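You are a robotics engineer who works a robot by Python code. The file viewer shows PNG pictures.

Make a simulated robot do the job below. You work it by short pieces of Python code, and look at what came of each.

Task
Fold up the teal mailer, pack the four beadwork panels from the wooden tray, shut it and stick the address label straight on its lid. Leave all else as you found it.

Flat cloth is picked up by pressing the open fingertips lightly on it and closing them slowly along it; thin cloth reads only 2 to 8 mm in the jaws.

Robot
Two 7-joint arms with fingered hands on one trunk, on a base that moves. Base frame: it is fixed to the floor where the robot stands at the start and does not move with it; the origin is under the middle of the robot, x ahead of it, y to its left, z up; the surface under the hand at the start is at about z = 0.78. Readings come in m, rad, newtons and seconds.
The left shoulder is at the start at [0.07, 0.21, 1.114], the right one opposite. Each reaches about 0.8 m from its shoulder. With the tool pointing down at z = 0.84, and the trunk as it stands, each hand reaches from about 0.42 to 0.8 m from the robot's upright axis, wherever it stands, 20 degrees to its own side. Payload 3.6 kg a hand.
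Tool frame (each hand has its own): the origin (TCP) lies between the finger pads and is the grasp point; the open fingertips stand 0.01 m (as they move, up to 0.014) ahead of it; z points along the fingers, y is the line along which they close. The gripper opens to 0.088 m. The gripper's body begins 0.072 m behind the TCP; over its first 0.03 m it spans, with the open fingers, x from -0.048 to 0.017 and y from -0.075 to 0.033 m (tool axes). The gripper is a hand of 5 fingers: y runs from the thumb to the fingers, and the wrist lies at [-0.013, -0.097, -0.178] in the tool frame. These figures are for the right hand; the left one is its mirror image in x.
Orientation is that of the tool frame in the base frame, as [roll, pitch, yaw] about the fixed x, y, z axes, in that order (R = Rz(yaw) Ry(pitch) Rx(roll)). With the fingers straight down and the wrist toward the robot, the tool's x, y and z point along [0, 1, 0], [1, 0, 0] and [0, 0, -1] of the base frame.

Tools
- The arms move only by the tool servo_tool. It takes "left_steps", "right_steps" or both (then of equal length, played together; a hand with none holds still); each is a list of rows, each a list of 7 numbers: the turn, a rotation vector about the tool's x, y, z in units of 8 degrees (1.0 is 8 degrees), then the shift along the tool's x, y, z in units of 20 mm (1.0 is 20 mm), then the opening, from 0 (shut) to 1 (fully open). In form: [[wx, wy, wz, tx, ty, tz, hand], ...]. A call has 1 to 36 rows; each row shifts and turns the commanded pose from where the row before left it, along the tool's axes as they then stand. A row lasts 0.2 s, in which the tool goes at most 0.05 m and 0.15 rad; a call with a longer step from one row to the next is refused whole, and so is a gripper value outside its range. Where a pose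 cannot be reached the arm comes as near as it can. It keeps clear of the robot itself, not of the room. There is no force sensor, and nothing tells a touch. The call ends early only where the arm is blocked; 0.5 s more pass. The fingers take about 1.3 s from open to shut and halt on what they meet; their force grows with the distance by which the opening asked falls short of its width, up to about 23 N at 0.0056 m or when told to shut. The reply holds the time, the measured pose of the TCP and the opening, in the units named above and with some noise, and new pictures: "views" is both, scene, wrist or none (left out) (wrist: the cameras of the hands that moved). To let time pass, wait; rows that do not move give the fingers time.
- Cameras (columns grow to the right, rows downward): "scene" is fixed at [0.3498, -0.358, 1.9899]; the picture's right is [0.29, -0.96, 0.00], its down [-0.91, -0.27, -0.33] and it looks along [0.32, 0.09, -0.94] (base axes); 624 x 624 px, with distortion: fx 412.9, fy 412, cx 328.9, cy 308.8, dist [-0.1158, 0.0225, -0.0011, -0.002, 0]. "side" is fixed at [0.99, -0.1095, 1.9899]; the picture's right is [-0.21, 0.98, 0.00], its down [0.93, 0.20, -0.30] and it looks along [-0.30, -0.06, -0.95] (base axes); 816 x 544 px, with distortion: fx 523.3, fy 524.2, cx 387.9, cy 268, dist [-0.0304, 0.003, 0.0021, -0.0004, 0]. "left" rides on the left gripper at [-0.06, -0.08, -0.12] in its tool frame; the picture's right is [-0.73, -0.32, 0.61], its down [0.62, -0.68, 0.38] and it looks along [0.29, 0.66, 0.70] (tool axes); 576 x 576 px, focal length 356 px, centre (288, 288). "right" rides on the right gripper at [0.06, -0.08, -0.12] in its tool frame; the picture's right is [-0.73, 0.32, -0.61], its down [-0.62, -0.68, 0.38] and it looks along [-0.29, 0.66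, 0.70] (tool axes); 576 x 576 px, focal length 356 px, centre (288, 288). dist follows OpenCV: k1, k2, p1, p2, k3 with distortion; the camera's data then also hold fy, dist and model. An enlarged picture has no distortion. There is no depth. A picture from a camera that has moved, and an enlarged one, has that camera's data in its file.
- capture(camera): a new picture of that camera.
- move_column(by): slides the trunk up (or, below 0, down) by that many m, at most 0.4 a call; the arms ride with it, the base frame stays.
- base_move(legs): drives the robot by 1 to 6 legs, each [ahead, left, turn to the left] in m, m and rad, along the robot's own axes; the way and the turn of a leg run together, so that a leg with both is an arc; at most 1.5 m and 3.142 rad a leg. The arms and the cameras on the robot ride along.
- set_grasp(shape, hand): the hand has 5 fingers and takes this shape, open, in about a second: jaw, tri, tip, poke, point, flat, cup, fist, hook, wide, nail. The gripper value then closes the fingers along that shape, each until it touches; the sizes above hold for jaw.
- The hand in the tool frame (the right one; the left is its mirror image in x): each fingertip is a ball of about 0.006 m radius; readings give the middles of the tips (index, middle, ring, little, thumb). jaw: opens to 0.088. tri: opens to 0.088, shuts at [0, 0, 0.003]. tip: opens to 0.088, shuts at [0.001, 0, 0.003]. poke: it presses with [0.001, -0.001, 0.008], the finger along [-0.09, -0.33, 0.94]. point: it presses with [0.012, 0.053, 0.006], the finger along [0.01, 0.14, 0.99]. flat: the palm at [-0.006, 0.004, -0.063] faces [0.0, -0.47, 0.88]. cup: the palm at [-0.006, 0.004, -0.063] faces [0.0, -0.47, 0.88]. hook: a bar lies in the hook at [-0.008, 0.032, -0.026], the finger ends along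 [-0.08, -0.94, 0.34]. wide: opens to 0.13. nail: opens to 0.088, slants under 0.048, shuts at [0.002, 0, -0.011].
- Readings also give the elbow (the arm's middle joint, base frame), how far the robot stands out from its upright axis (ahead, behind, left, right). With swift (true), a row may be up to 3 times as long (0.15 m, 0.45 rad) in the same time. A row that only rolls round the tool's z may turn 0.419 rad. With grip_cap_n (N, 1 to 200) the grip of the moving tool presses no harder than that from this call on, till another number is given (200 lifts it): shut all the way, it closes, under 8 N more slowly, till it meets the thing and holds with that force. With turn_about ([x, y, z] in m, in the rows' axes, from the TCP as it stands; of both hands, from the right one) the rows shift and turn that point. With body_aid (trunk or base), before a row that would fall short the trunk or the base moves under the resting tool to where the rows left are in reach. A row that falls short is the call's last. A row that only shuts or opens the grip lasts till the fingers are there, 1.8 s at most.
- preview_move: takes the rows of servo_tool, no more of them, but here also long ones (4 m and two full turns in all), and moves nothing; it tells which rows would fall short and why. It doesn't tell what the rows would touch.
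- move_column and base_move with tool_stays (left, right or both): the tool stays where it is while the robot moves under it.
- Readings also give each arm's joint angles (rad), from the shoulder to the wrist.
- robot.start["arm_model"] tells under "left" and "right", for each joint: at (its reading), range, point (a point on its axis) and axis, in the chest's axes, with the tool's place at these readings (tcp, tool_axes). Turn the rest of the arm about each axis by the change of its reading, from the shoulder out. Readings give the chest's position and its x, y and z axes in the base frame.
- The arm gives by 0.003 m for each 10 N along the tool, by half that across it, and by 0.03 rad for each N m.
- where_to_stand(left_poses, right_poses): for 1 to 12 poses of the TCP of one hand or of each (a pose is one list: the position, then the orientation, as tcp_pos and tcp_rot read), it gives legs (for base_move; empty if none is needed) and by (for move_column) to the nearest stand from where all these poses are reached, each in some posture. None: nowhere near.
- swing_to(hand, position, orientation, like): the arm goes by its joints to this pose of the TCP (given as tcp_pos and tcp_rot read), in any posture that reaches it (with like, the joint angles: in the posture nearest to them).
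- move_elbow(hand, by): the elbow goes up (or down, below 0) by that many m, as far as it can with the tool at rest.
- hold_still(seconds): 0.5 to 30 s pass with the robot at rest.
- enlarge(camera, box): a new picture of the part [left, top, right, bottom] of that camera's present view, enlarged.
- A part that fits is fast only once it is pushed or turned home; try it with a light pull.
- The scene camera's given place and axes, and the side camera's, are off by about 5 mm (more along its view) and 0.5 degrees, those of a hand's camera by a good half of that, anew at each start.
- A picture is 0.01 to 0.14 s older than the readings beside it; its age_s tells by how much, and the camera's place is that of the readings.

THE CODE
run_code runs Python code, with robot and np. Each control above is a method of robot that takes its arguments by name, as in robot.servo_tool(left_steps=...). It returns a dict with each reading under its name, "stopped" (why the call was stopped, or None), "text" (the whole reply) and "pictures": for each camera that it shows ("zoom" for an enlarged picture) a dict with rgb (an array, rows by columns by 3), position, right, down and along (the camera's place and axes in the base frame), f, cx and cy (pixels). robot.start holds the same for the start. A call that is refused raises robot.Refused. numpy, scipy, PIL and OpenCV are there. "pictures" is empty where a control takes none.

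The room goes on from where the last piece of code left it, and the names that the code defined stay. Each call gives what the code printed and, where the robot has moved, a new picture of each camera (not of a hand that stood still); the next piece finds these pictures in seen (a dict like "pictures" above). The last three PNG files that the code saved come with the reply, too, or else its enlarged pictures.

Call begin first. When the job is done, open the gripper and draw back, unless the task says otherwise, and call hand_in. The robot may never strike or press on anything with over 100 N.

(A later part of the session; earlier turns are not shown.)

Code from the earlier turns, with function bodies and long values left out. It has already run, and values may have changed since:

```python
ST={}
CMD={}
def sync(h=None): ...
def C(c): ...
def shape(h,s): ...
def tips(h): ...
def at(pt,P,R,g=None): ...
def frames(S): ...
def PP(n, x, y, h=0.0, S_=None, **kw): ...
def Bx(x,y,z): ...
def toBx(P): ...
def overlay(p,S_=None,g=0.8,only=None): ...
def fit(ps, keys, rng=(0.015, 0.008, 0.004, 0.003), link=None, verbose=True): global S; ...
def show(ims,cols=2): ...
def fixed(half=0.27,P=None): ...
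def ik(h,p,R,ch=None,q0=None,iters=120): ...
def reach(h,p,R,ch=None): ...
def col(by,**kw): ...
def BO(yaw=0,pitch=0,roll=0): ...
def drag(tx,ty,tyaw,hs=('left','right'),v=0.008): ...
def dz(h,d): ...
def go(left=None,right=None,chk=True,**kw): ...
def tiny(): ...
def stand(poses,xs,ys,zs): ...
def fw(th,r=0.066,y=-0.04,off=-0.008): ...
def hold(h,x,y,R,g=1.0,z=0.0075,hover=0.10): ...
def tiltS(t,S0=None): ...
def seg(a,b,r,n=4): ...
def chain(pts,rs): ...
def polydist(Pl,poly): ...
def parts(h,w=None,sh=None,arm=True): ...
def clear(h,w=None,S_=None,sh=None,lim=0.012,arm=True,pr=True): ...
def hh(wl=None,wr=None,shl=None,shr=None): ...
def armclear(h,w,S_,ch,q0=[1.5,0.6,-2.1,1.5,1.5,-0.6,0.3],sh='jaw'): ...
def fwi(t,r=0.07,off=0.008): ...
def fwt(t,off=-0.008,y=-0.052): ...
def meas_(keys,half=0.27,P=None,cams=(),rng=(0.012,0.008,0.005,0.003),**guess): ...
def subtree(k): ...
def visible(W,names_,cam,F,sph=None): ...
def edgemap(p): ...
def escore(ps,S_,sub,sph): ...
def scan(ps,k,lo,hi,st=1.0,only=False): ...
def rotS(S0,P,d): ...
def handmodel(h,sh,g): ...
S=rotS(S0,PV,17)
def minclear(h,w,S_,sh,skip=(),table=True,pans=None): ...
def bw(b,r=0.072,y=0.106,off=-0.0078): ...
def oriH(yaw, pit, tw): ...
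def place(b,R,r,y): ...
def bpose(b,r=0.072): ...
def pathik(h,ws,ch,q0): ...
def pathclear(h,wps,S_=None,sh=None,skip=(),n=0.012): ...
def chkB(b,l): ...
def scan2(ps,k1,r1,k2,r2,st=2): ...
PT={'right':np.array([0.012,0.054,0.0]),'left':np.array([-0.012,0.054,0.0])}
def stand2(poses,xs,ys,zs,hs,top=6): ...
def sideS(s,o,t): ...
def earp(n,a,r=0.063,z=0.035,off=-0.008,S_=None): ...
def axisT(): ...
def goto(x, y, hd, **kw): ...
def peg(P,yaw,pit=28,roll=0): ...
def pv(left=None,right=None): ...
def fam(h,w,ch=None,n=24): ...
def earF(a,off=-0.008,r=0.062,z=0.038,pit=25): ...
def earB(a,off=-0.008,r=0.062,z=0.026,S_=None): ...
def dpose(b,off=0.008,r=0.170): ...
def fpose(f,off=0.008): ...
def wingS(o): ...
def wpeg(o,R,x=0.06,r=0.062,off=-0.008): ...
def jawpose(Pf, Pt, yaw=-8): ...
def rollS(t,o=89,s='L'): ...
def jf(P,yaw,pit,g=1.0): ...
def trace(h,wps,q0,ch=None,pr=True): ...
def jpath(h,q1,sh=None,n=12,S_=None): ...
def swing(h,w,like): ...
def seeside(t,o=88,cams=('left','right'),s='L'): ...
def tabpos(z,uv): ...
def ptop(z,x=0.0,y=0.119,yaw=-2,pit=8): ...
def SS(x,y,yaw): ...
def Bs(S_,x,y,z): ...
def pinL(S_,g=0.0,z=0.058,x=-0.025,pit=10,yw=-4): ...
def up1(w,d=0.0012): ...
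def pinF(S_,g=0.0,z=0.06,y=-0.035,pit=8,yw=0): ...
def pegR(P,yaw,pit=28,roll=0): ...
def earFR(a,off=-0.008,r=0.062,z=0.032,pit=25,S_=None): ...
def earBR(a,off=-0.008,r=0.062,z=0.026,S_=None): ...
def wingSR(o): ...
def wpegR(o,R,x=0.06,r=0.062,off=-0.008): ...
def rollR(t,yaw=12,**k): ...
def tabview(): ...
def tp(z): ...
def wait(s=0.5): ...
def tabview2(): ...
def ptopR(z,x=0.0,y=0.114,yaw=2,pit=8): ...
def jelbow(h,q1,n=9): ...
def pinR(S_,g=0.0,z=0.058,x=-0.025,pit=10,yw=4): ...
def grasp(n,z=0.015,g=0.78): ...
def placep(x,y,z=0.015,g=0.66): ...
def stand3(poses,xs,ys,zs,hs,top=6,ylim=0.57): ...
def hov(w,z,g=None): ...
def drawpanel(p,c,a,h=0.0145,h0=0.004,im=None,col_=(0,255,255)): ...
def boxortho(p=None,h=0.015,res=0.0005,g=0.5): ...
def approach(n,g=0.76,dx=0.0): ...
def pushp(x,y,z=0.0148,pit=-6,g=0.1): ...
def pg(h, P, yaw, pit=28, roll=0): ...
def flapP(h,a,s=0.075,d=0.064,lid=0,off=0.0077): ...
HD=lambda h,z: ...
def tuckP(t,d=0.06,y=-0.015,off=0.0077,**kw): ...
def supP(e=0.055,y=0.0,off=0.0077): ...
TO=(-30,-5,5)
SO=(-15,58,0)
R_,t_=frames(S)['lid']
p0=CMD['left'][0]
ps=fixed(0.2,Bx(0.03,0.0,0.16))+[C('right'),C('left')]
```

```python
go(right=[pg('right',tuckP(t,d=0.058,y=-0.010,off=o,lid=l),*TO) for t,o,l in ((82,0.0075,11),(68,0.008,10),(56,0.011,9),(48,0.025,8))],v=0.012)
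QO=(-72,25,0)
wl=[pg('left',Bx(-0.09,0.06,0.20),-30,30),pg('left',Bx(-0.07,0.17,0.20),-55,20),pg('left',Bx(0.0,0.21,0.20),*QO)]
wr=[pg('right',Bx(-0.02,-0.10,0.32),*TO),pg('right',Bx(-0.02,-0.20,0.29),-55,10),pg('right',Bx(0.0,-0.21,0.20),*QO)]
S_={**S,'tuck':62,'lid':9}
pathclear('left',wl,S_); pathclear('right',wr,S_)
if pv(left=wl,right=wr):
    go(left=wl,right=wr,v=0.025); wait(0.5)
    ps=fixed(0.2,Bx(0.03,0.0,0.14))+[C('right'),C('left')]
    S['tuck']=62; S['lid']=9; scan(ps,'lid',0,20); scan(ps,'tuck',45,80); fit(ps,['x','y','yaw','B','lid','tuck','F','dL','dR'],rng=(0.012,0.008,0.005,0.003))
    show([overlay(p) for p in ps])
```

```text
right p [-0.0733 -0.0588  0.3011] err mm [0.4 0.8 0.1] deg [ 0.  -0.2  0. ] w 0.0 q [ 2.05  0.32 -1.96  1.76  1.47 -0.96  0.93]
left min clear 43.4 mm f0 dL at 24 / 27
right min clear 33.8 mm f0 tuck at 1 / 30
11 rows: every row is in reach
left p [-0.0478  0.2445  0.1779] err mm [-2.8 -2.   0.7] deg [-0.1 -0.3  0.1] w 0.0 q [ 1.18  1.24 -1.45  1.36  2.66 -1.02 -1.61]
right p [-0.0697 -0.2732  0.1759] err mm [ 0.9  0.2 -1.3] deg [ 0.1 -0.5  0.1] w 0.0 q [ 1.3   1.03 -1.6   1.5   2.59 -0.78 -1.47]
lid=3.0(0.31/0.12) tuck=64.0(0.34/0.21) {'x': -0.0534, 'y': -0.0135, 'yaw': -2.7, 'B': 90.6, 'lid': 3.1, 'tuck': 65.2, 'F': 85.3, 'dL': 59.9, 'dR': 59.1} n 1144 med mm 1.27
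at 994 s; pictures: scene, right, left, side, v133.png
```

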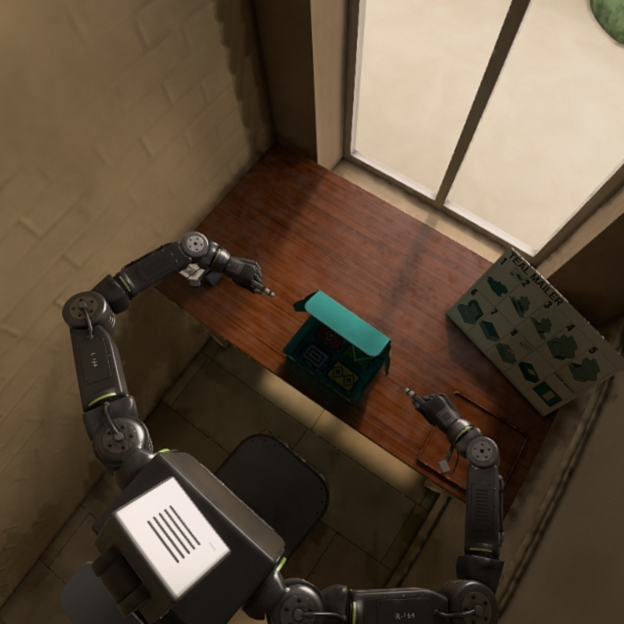

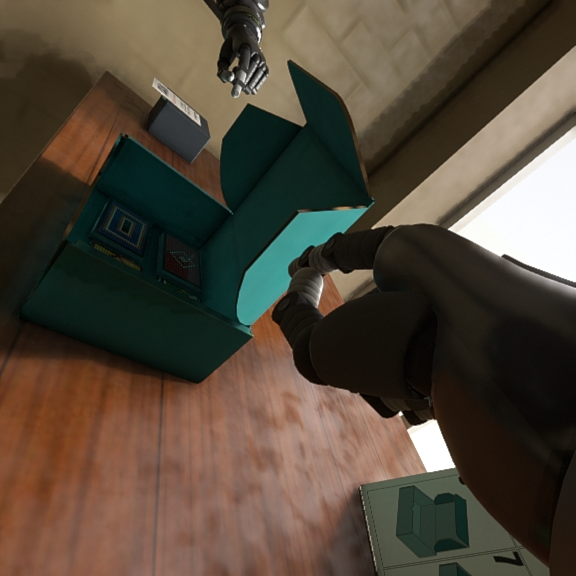

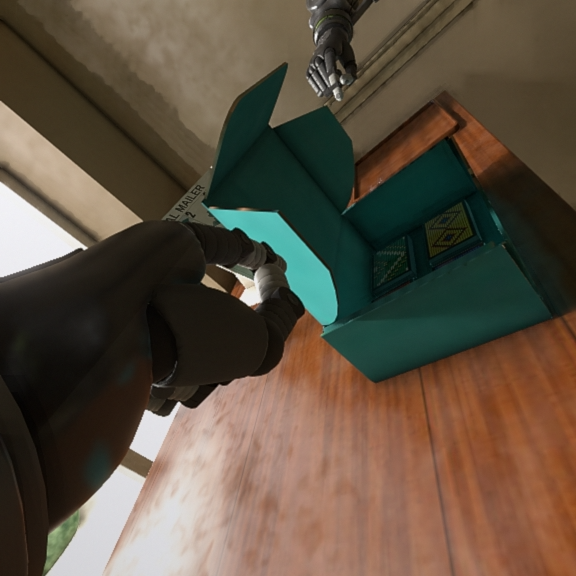

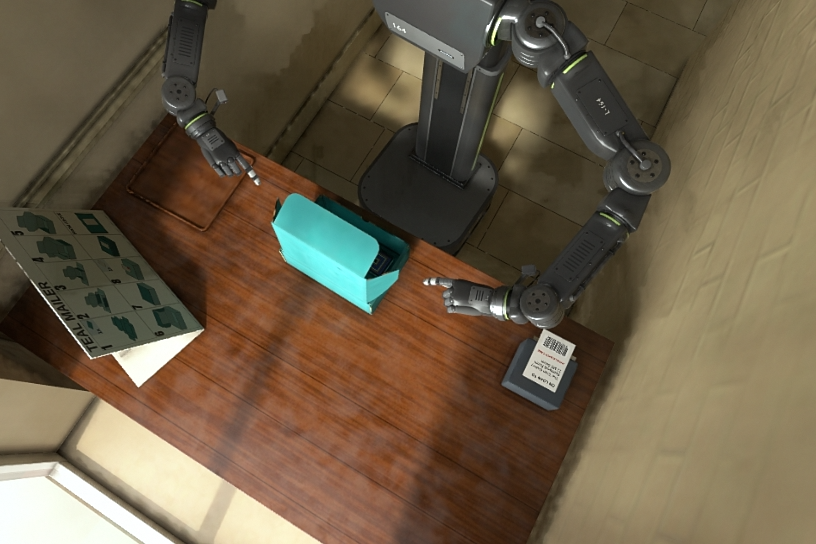

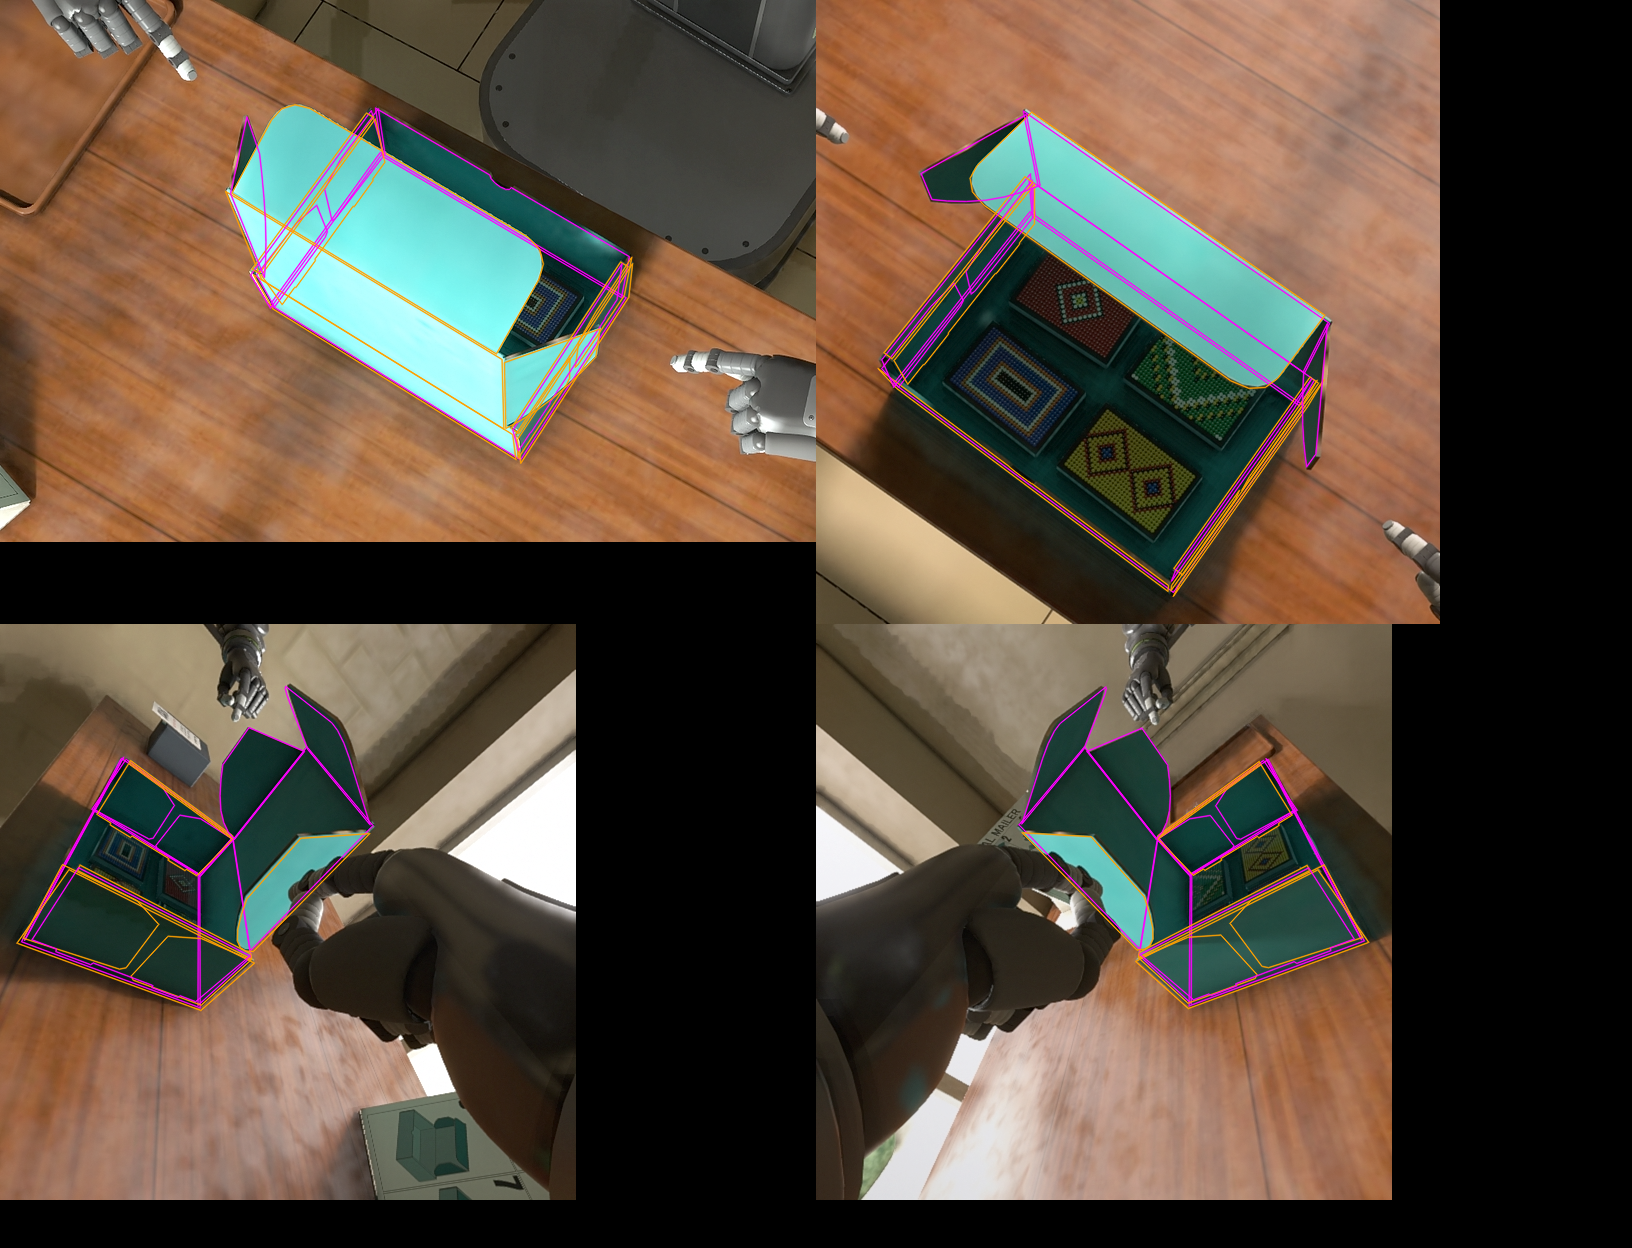

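```python
print(ST['left_fingertips'][0],ST['right_fingertips'][0])
PT['left']=np.array([-0.012,0.0508,0.002]); PT['right']=np.array([0.012,0.0542,-0.0005])
QO=(-60,15,0); S['B']=90.3; S['lid']=3.4
SQ=lambda h,a,l,off=0.0077: pg(h,flapP(h,a,s=0.118,d=0.042,lid=l,off=off),*QO)
for h in ('left','right'):
    n='dL' if h=='left' else 'dR'
    for a,l in ((60,3.4),(96,3.4),(96,30),(96,57)):
        c=minclear(h,SQ(h,a,l),{**S,n:a,'lid':l},'point',skip=[('f0',n)]); r=ik(h,*SQ(h,a,l)[:2])
        print(h,a,l,'%.0f'%(c[0]*1000),c[1],c[2],'ik %.3f m %.2f'%(r[1],r[2]),np.round(r[0],2),np.round(r[3],2))
go(left=[SQ('left',60,3.4,0.035),SQ('left',60,3.4,0.014)],right=[SQ('right',60,3.4,0.035),SQ('right',60,3.4,0.014)],v=0.02); wait(0.5); sync()
go(left=[SQ('left',a,3.4) for a in (60,72,84,96)],right=[SQ('right',a,3.4) for a in (60,72,84,96)],v=0.006); wait(0.5)
ps=fixed(0.2,Bx(0.03,0.0,0.14))+[C('right'),C('left')]
S['dL']=96; S['dR']=96; fit(ps,['x','y','yaw','B','lid','dL','dR'],rng=(0.008,0.005,0.003))
for h,n in (('left','dL'),('right','dR')): R_,t_=frames(S)[n]; print('tip in flap',(tips(h)[0]-t_)@R_, toBx(tips(h)[0]))
show([overlay(p) for p in ps])
```

```text
[-0.0104, 0.0534, 0.0007] [0.0112, 0.053, 0.0]
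left 60 3.4 10 th dL ik 0.000 m 0.60 [ 1.03  1.12 -1.12  1.58  1.98 -0.82 -0.85] [-0.34  0.42  0.36]
left 96 3.4 19 th dL ik 0.000 m 0.67 [ 1.08  1.12 -1.21  1.67  1.93 -0.75 -0.76] [-0.34  0.42  0.36]
left 96 30 18 th dL ik 0.000 m 0.68 [ 1.    1.23 -1.28  1.83  1.92 -0.6  -0.77] [-0.37  0.44  0.36]
left 96 57 14 f0 lid ik 0.000 m 0.67 [ 0.84  1.24 -1.28  1.84  1.92 -0.48 -0.87] [-0.38  0.44  0.35]
right 60 3.4 11 th dR ik 0.000 m 0.72 [ 1.22  0.86 -1.37  1.61  1.8  -0.69 -0.59] [-0.35 -0.48  0.36]
right 96 3.4 21 th dR ik 0.000 m 0.78 [ 1.27  0.84 -1.44  1.67  1.73 -0.63 -0.47] [-0.35 -0.48  0.36]
right 96 30 20 th dR ik 0.000 m 0.68 [ 1.22  0.94 -1.54  1.84  1.59 -0.51 -0.35] [-0.37 -0.49  0.36]
right 96 57 18 f0 lid ik 0.000 m 0.66 [ 1.15  0.95 -1.62  1.85  1.48 -0.38 -0.32] [-0.38 -0.5   0.34]
left p [-0.0158  0.1776  0.1884] err mm [-1.3 -1.9 -1.2] deg [-0.  -0.1  0.3] w 0.0 q [ 1.37  1.16 -1.6   1.58  2.22 -0.68 -0.99]
right p [-0.0347 -0.2118  0.185 ] err mm [-0.4 -0.4 -1.3] deg [ 0.  -0.1 -0.2] w 0.0 q [ 1.53  0.86 -1.82  1.6   2.13 -0.49 -0.75]
left p [-0.0287  0.1511  0.1882] err mm [ 0.4  0.9 -0.6] deg [-0.  -0.  -0.1] w 0.0804 q [ 1.44  1.15 -1.69  1.68  2.17 -0.6  -0.89]
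right p [-0.0441 -0.1801  0.186 ] err mm [2.  0.9 0.5] deg [-0.1 -0.1  0.1] w 0.0806 q [ 1.58  0.82 -1.88  1.67  2.04 -0.42 -0.61]
{'x': -0.055, 'y': -0.0135, 'yaw': -2.4, 'B': 91.4, 'lid': 2.3, 'dL': 97.1, 'dR': 94.3} n 1058 med mm 1.11
tip in flap [ 0.2842  0.1501 -0.0078] [0.0333 0.1156 0.2014]
tip in flap [ 0.2809 -0.1506 -0.0069] [ 0.0333 -0.1165  0.1981]
at 999 s; pictures: scene, right, left, side, v134.png
```

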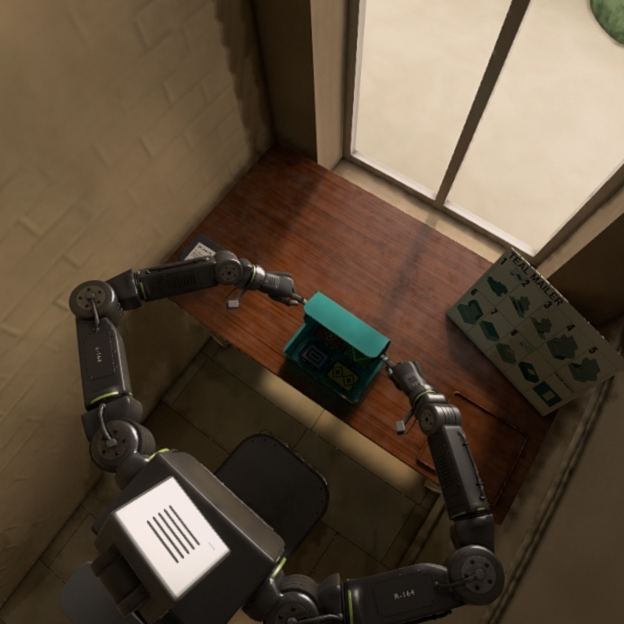

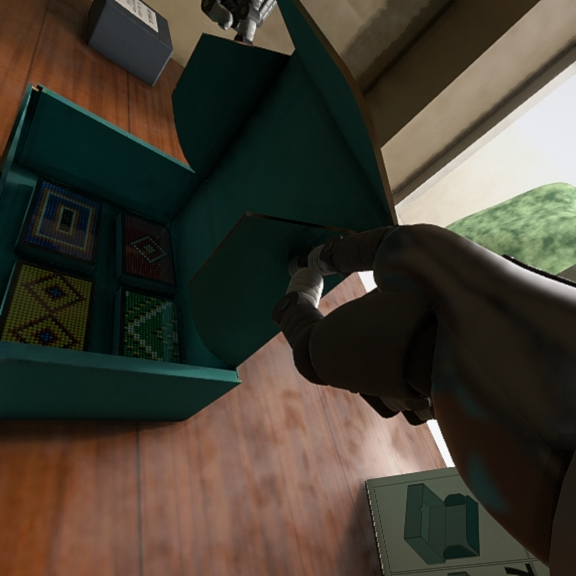

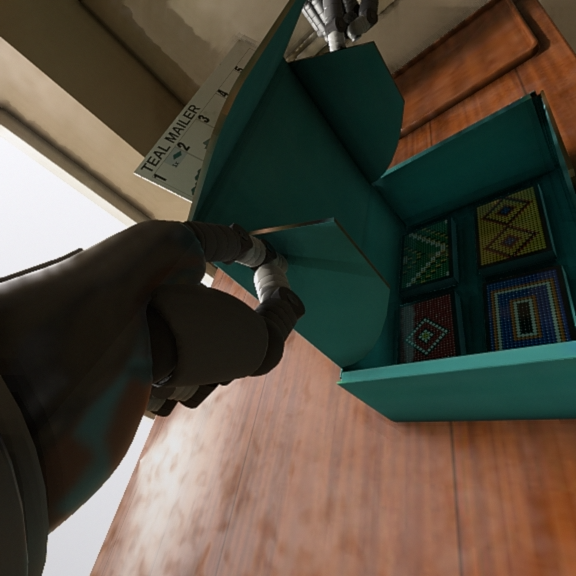

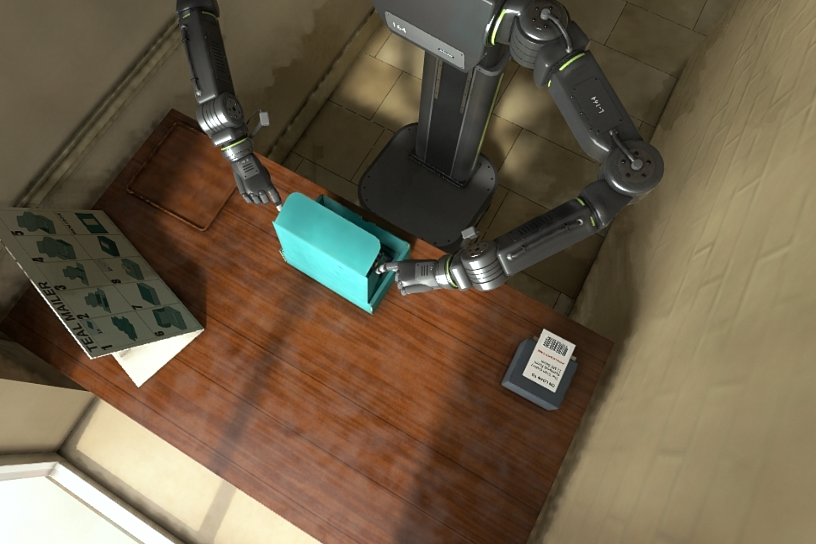

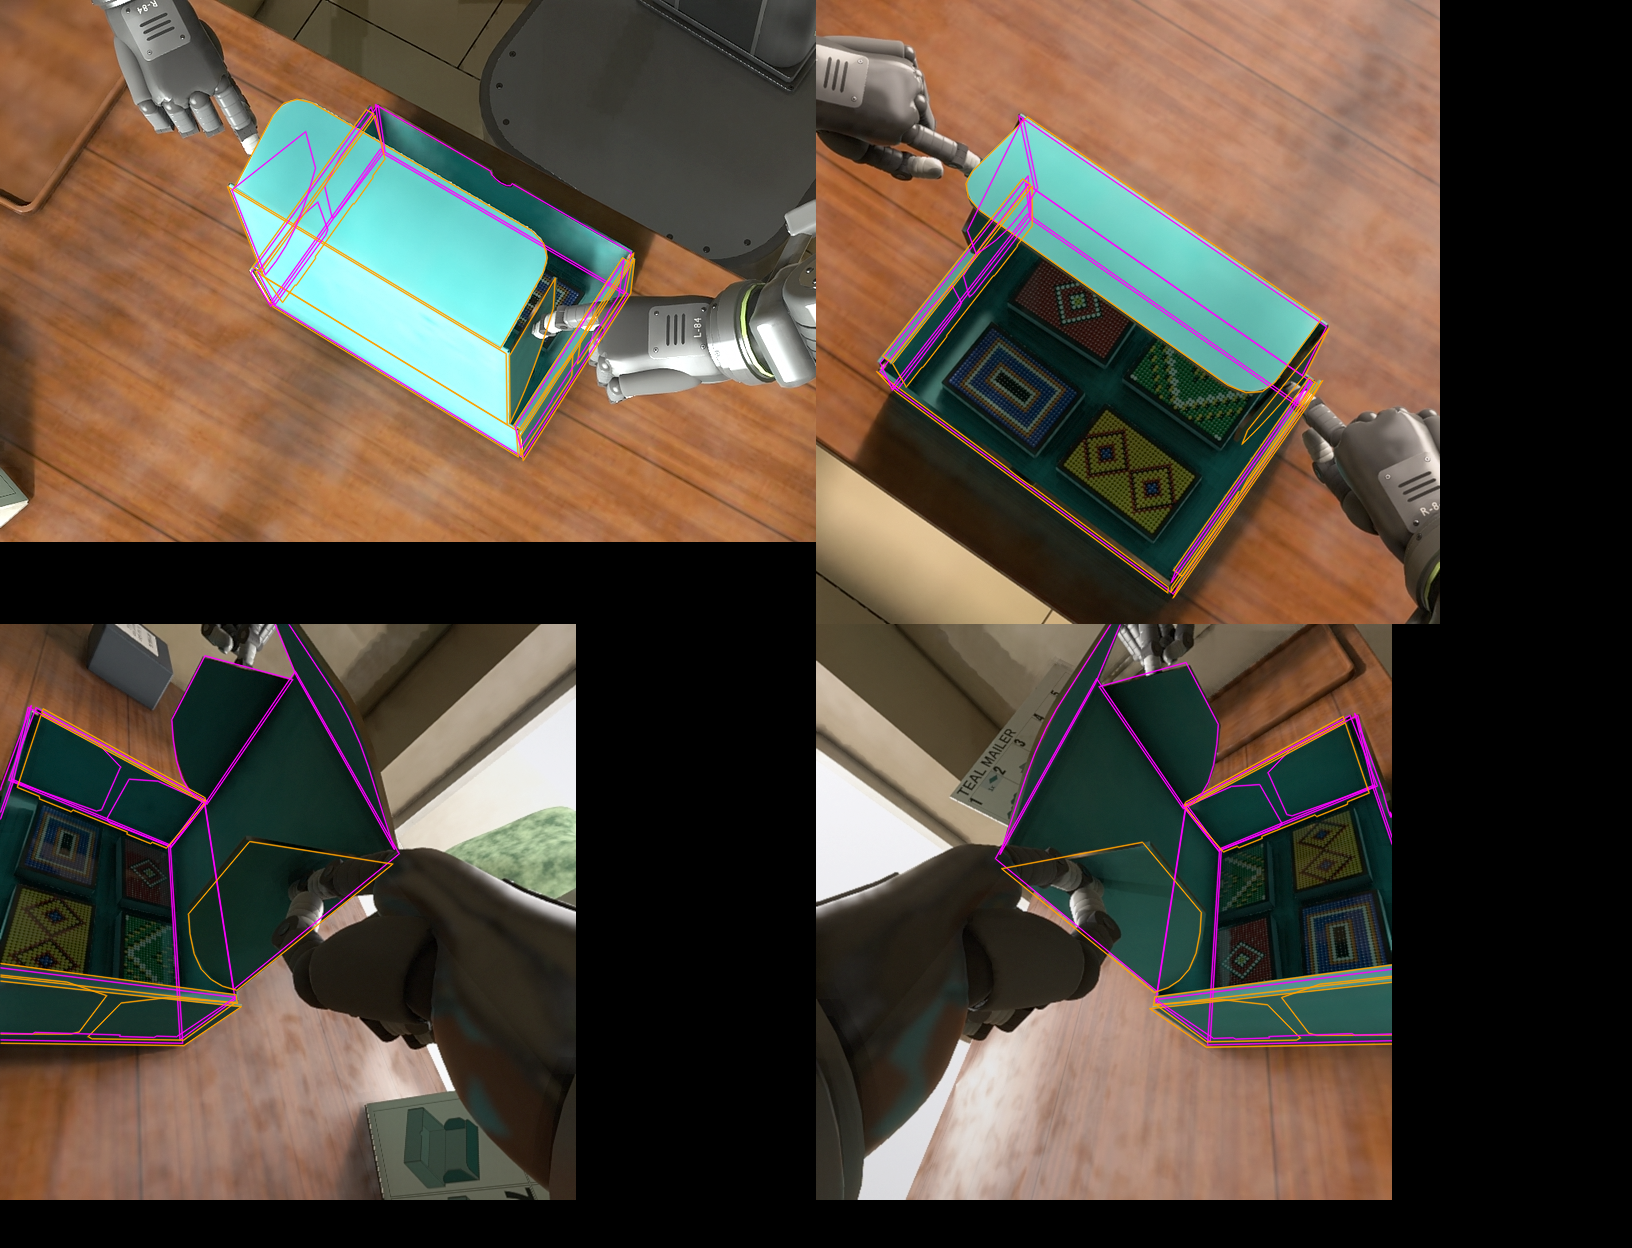

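```python
HG=PP('lid',0.165,0,0); HGb=toBx(HG); print(HGb)
T0={h:toBx(CMD[h][0]+CMD[h][1]@PT[h]) for h in ('left','right')}; RQ={h:CMD[h][1].copy() for h in T0}; S0=dict(S)
def ARC(h,dl,dr=0.0,dy=0.0):
    v=T0[h]-HGb; r=np.hypot(v[0],v[2])+dr; a=np.arctan2(v[2],v[0])+np.radians(dl)
    return at(PT[h],Bs(S0,HGb[0]+r*np.cos(a),T0[h][1]+dy*np.sign(T0[h][1]),HGb[2]+r*np.sin(a)),RQ[h],1.0)
st=[(2,-0.002),(8,-0.003),(14,-0.003),(20,-0.0035),(26,-0.004)]
go(left=[ARC('left',*x) for x in st],right=[ARC('right',*x) for x in st],v=0.008); wait(0.5)
ps=fixed(0.2,Bx(0.0,0.0,0.12))+[C('right'),C('left')]
S['B']=90.5; S['lid']=29; scan(ps,'lid',5,40); fit(ps,['x','y','yaw','lid','dL','dR'],rng=(0.012,0.008,0.005,0.003))
for h,n in (('left','dL'),('right','dR')): R_,t_=frames(S)[n]; print('tip in flap',(tips(h)[0]-t_)@R_, toBx(tips(h)[0]))
show([overlay(p) for p in ps])
```

```text
[0.0794 0.     0.085 ]
left p [-0.0716  0.1517  0.1553] err mm [ 0.2 -0.4  1.1] deg [ 0.  -0.1 -0.1] w 0.0 q [ 1.36  1.24 -1.71  1.82  2.12 -0.48 -0.9 ]
right p [-0.0867 -0.179   0.1503] err mm [ 2.   0.2 -0.1] deg [ 0.  -0.1  0.4] w 0.0808 q [ 1.6   0.87 -2.03  1.82  1.9  -0.26 -0.5 ]
lid=5.0(0.15/0.08) {'x': -0.0545, 'y': -0.0136, 'yaw': -2.4, 'lid': 2.2, 'dL': 102.1, 'dR': 70.5} n 999 med mm 1.17
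tip in flap [ 0.2522  0.1958 -0.0208] [-0.0091  0.1153  0.168 ]
tip in flap [ 0.2487 -0.1952  0.0244] [-0.0091 -0.1171  0.1646]
at 1002 s; pictures: scene, right, left, side, v135.png
```

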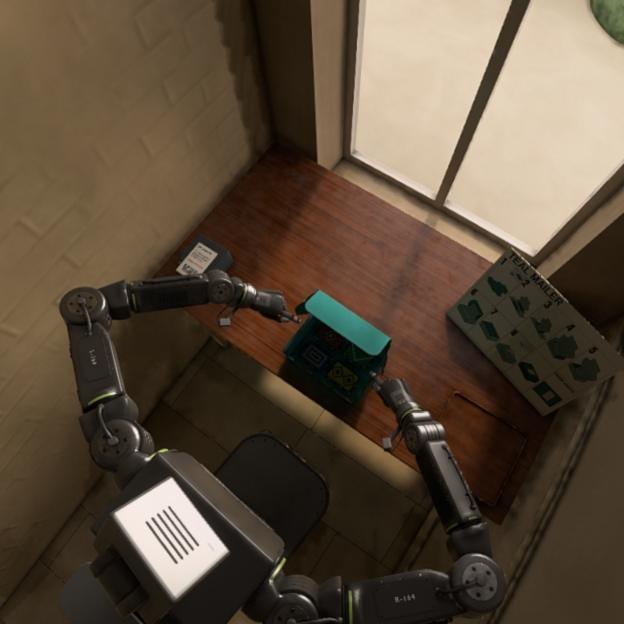

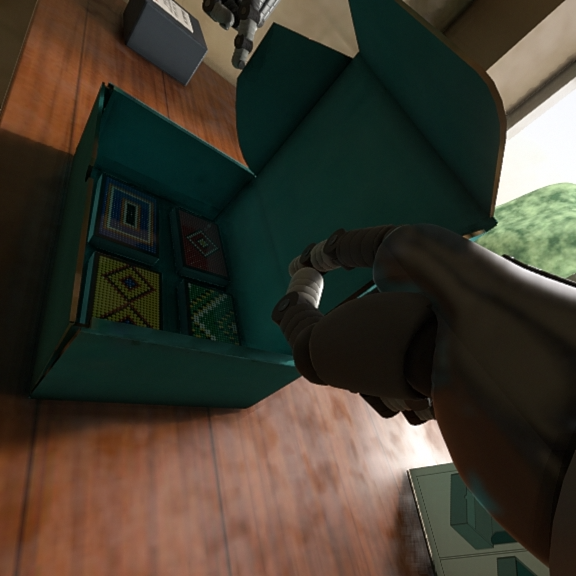

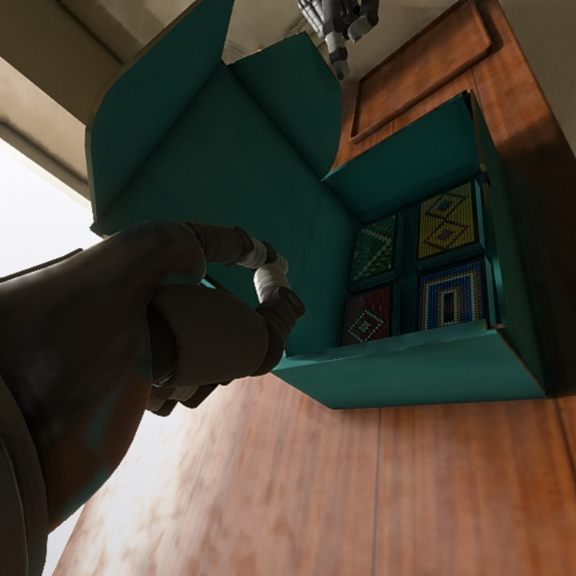

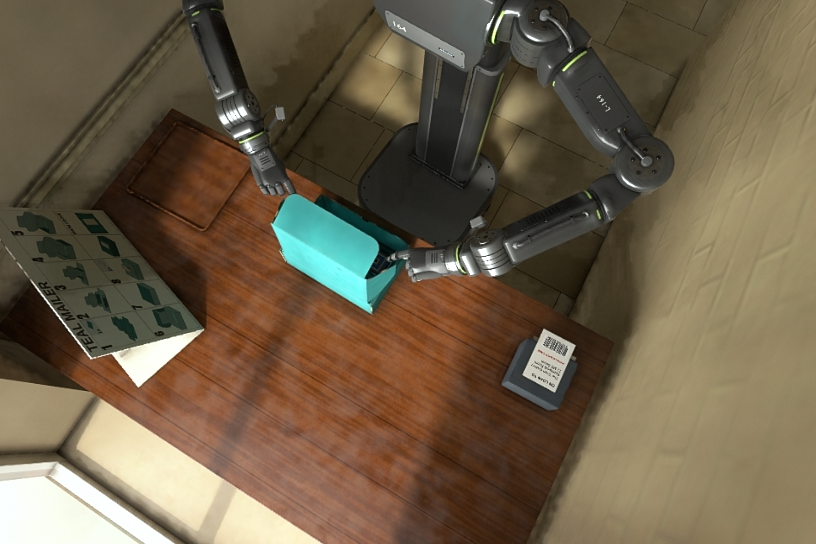

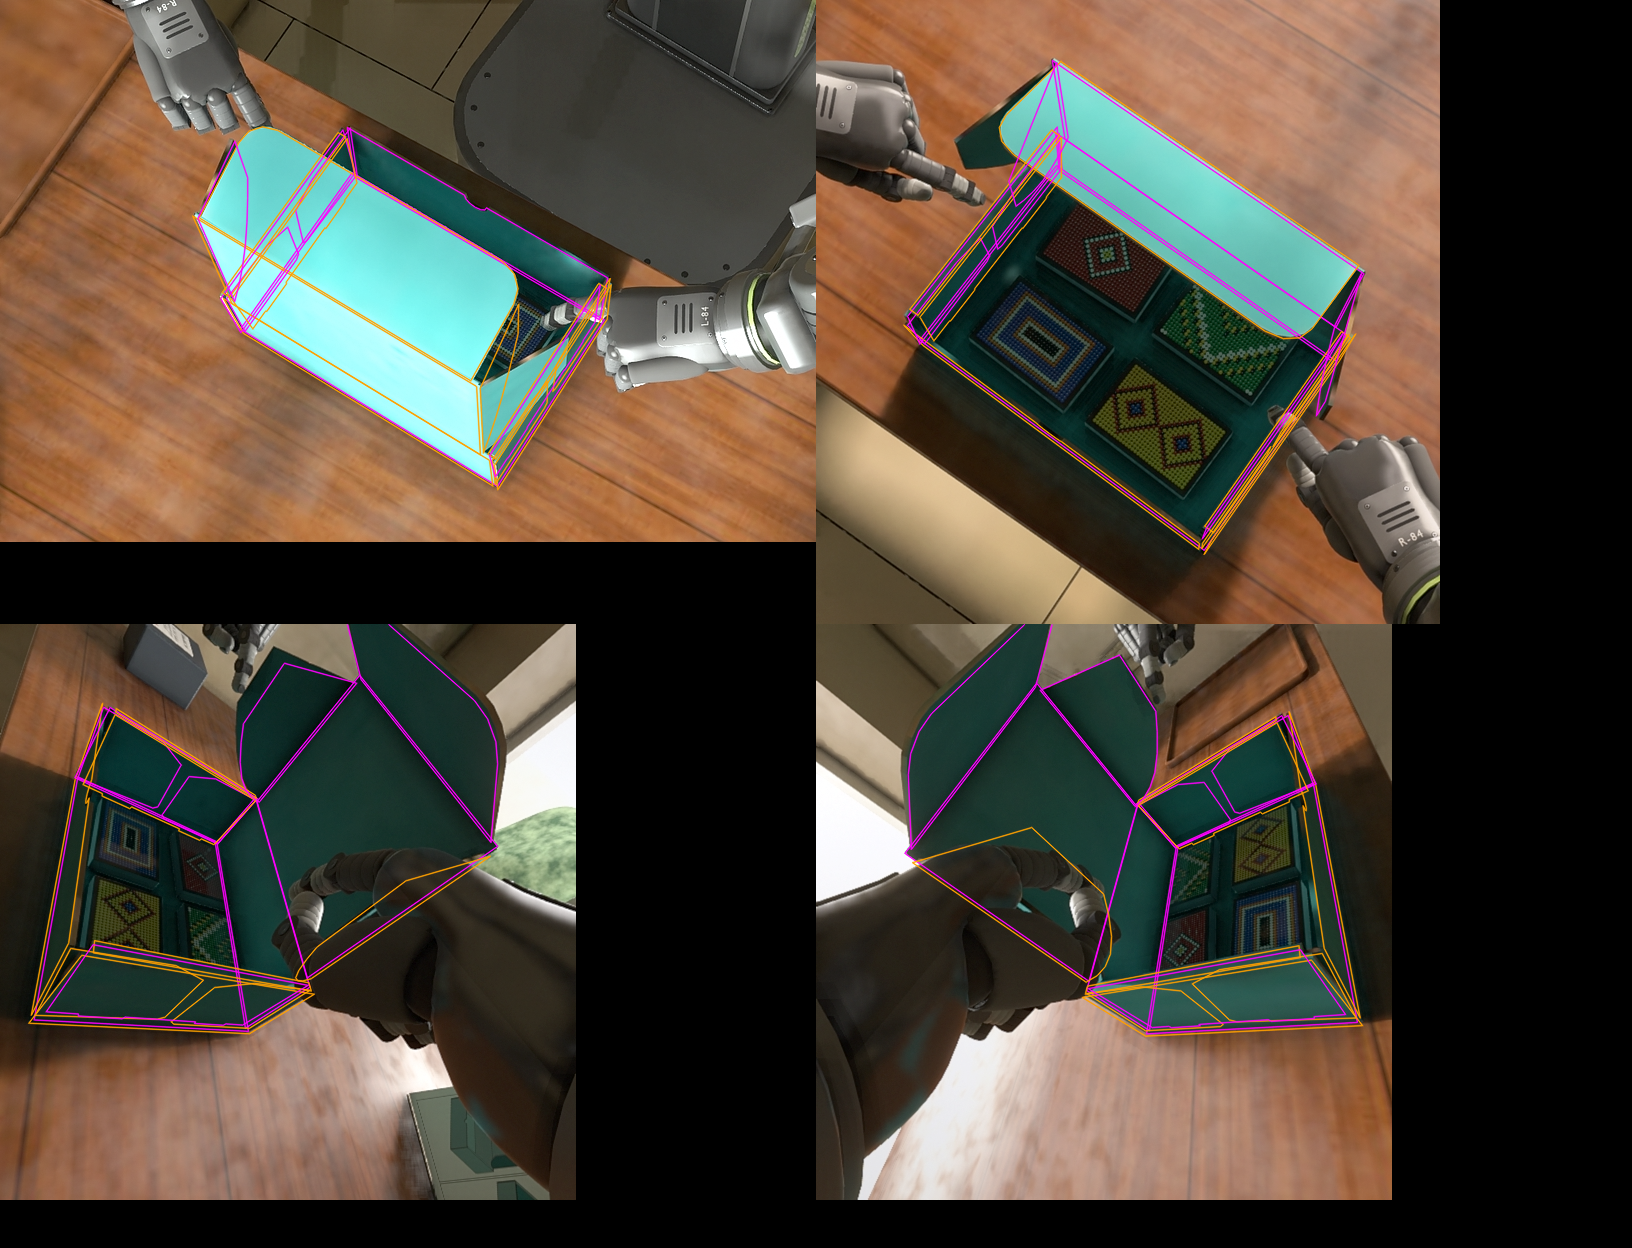

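```python
go(left=[(CMD['left'][0]+[-0.03,0.005,0],),(CMD['left'][0]+[-0.03,0.10,0.01],)],right=[(CMD['right'][0]+[-0.03,-0.005,0],),(CMD['right'][0]+[-0.03,-0.10,0.01],)],v=0.02)
shape('left','jaw'); shape('right','jaw'); sync()
ps=fixed(0.2,Bx(0.0,0.0,0.12))+[C('right'),C('left')]
S.update(dL=62,dR=62,lid=3,B=90.3); scan(ps,'dL',50,80); scan(ps,'dR',50,80); fit(ps,['x','y','yaw','lid','dL','dR','tuck','F'],rng=(0.008,0.005,0.003))
go(left=[(None,None,0.55)],right=[(None,None,0.55)],quiet=True); wait(0.8)
print(ST['left_fingertips'],ST['right_fingertips'])
show([overlay(p) for p in ps])
```

```text
left p [-0.1009  0.2526  0.1655] err mm [0.9 0.6 1.3] deg [-0.  -0.  -0.1] w 0.0 q [ 1.32  1.47 -1.66  1.77  2.39 -0.68 -1.26]
right p [-0.1175 -0.2787  0.1602] err mm [ 1.2  0.5 -0.2] deg [ 0.  -0.1  0.4] w 0.0808 q [ 1.45  1.18 -1.8   1.84  2.15 -0.49 -0.92]
left jaw 0.0799 [[-0.0052, 0.0494, 0.0025], [0.01, 0.0462, 0.0031], [0.0229, 0.0403, 0.0016], [0.0356, 0.0368, -0.0108], [-0.0016, -0.045, 0.0026]]
right jaw 0.0797 [[0.0055, 0.0487, 0.0014], [-0.0088, 0.0421, 0.0045], [-0.0223, 0.043, 0.0019], [-0.037, 0.0381, -0.0109], [0.0013, -0.0452, 0.0028]]
dL=70.0(0.35/0.24) dR=69.0(0.34/0.27) {'x': -0.0547, 'y': -0.0138, 'yaw': -2.6, 'lid': 2.6, 'dL': 69.4, 'dR': 70.4, 'tuck': 63.4, 'F': 85.6} n 1089 med mm 1.16
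[[-0.0042, 0.0307, 0.0036], [0.0098, 0.0294, 0.0035], [0.0229, 0.0295, -0.0006], [0.0361, 0.0323, -0.0096], [0.0001, -0.0302, 0.003]] [[0.0051, 0.0301, 0.0029], [-0.0098, 0.0304, 0.003], [-0.022, 0.0312, 0.0007], [-0.0352, 0.0315, -0.0105], [0.0004, -0.0307, 0.0041]]
at 1009 s; pictures: scene, right, left, side, v136.png
```

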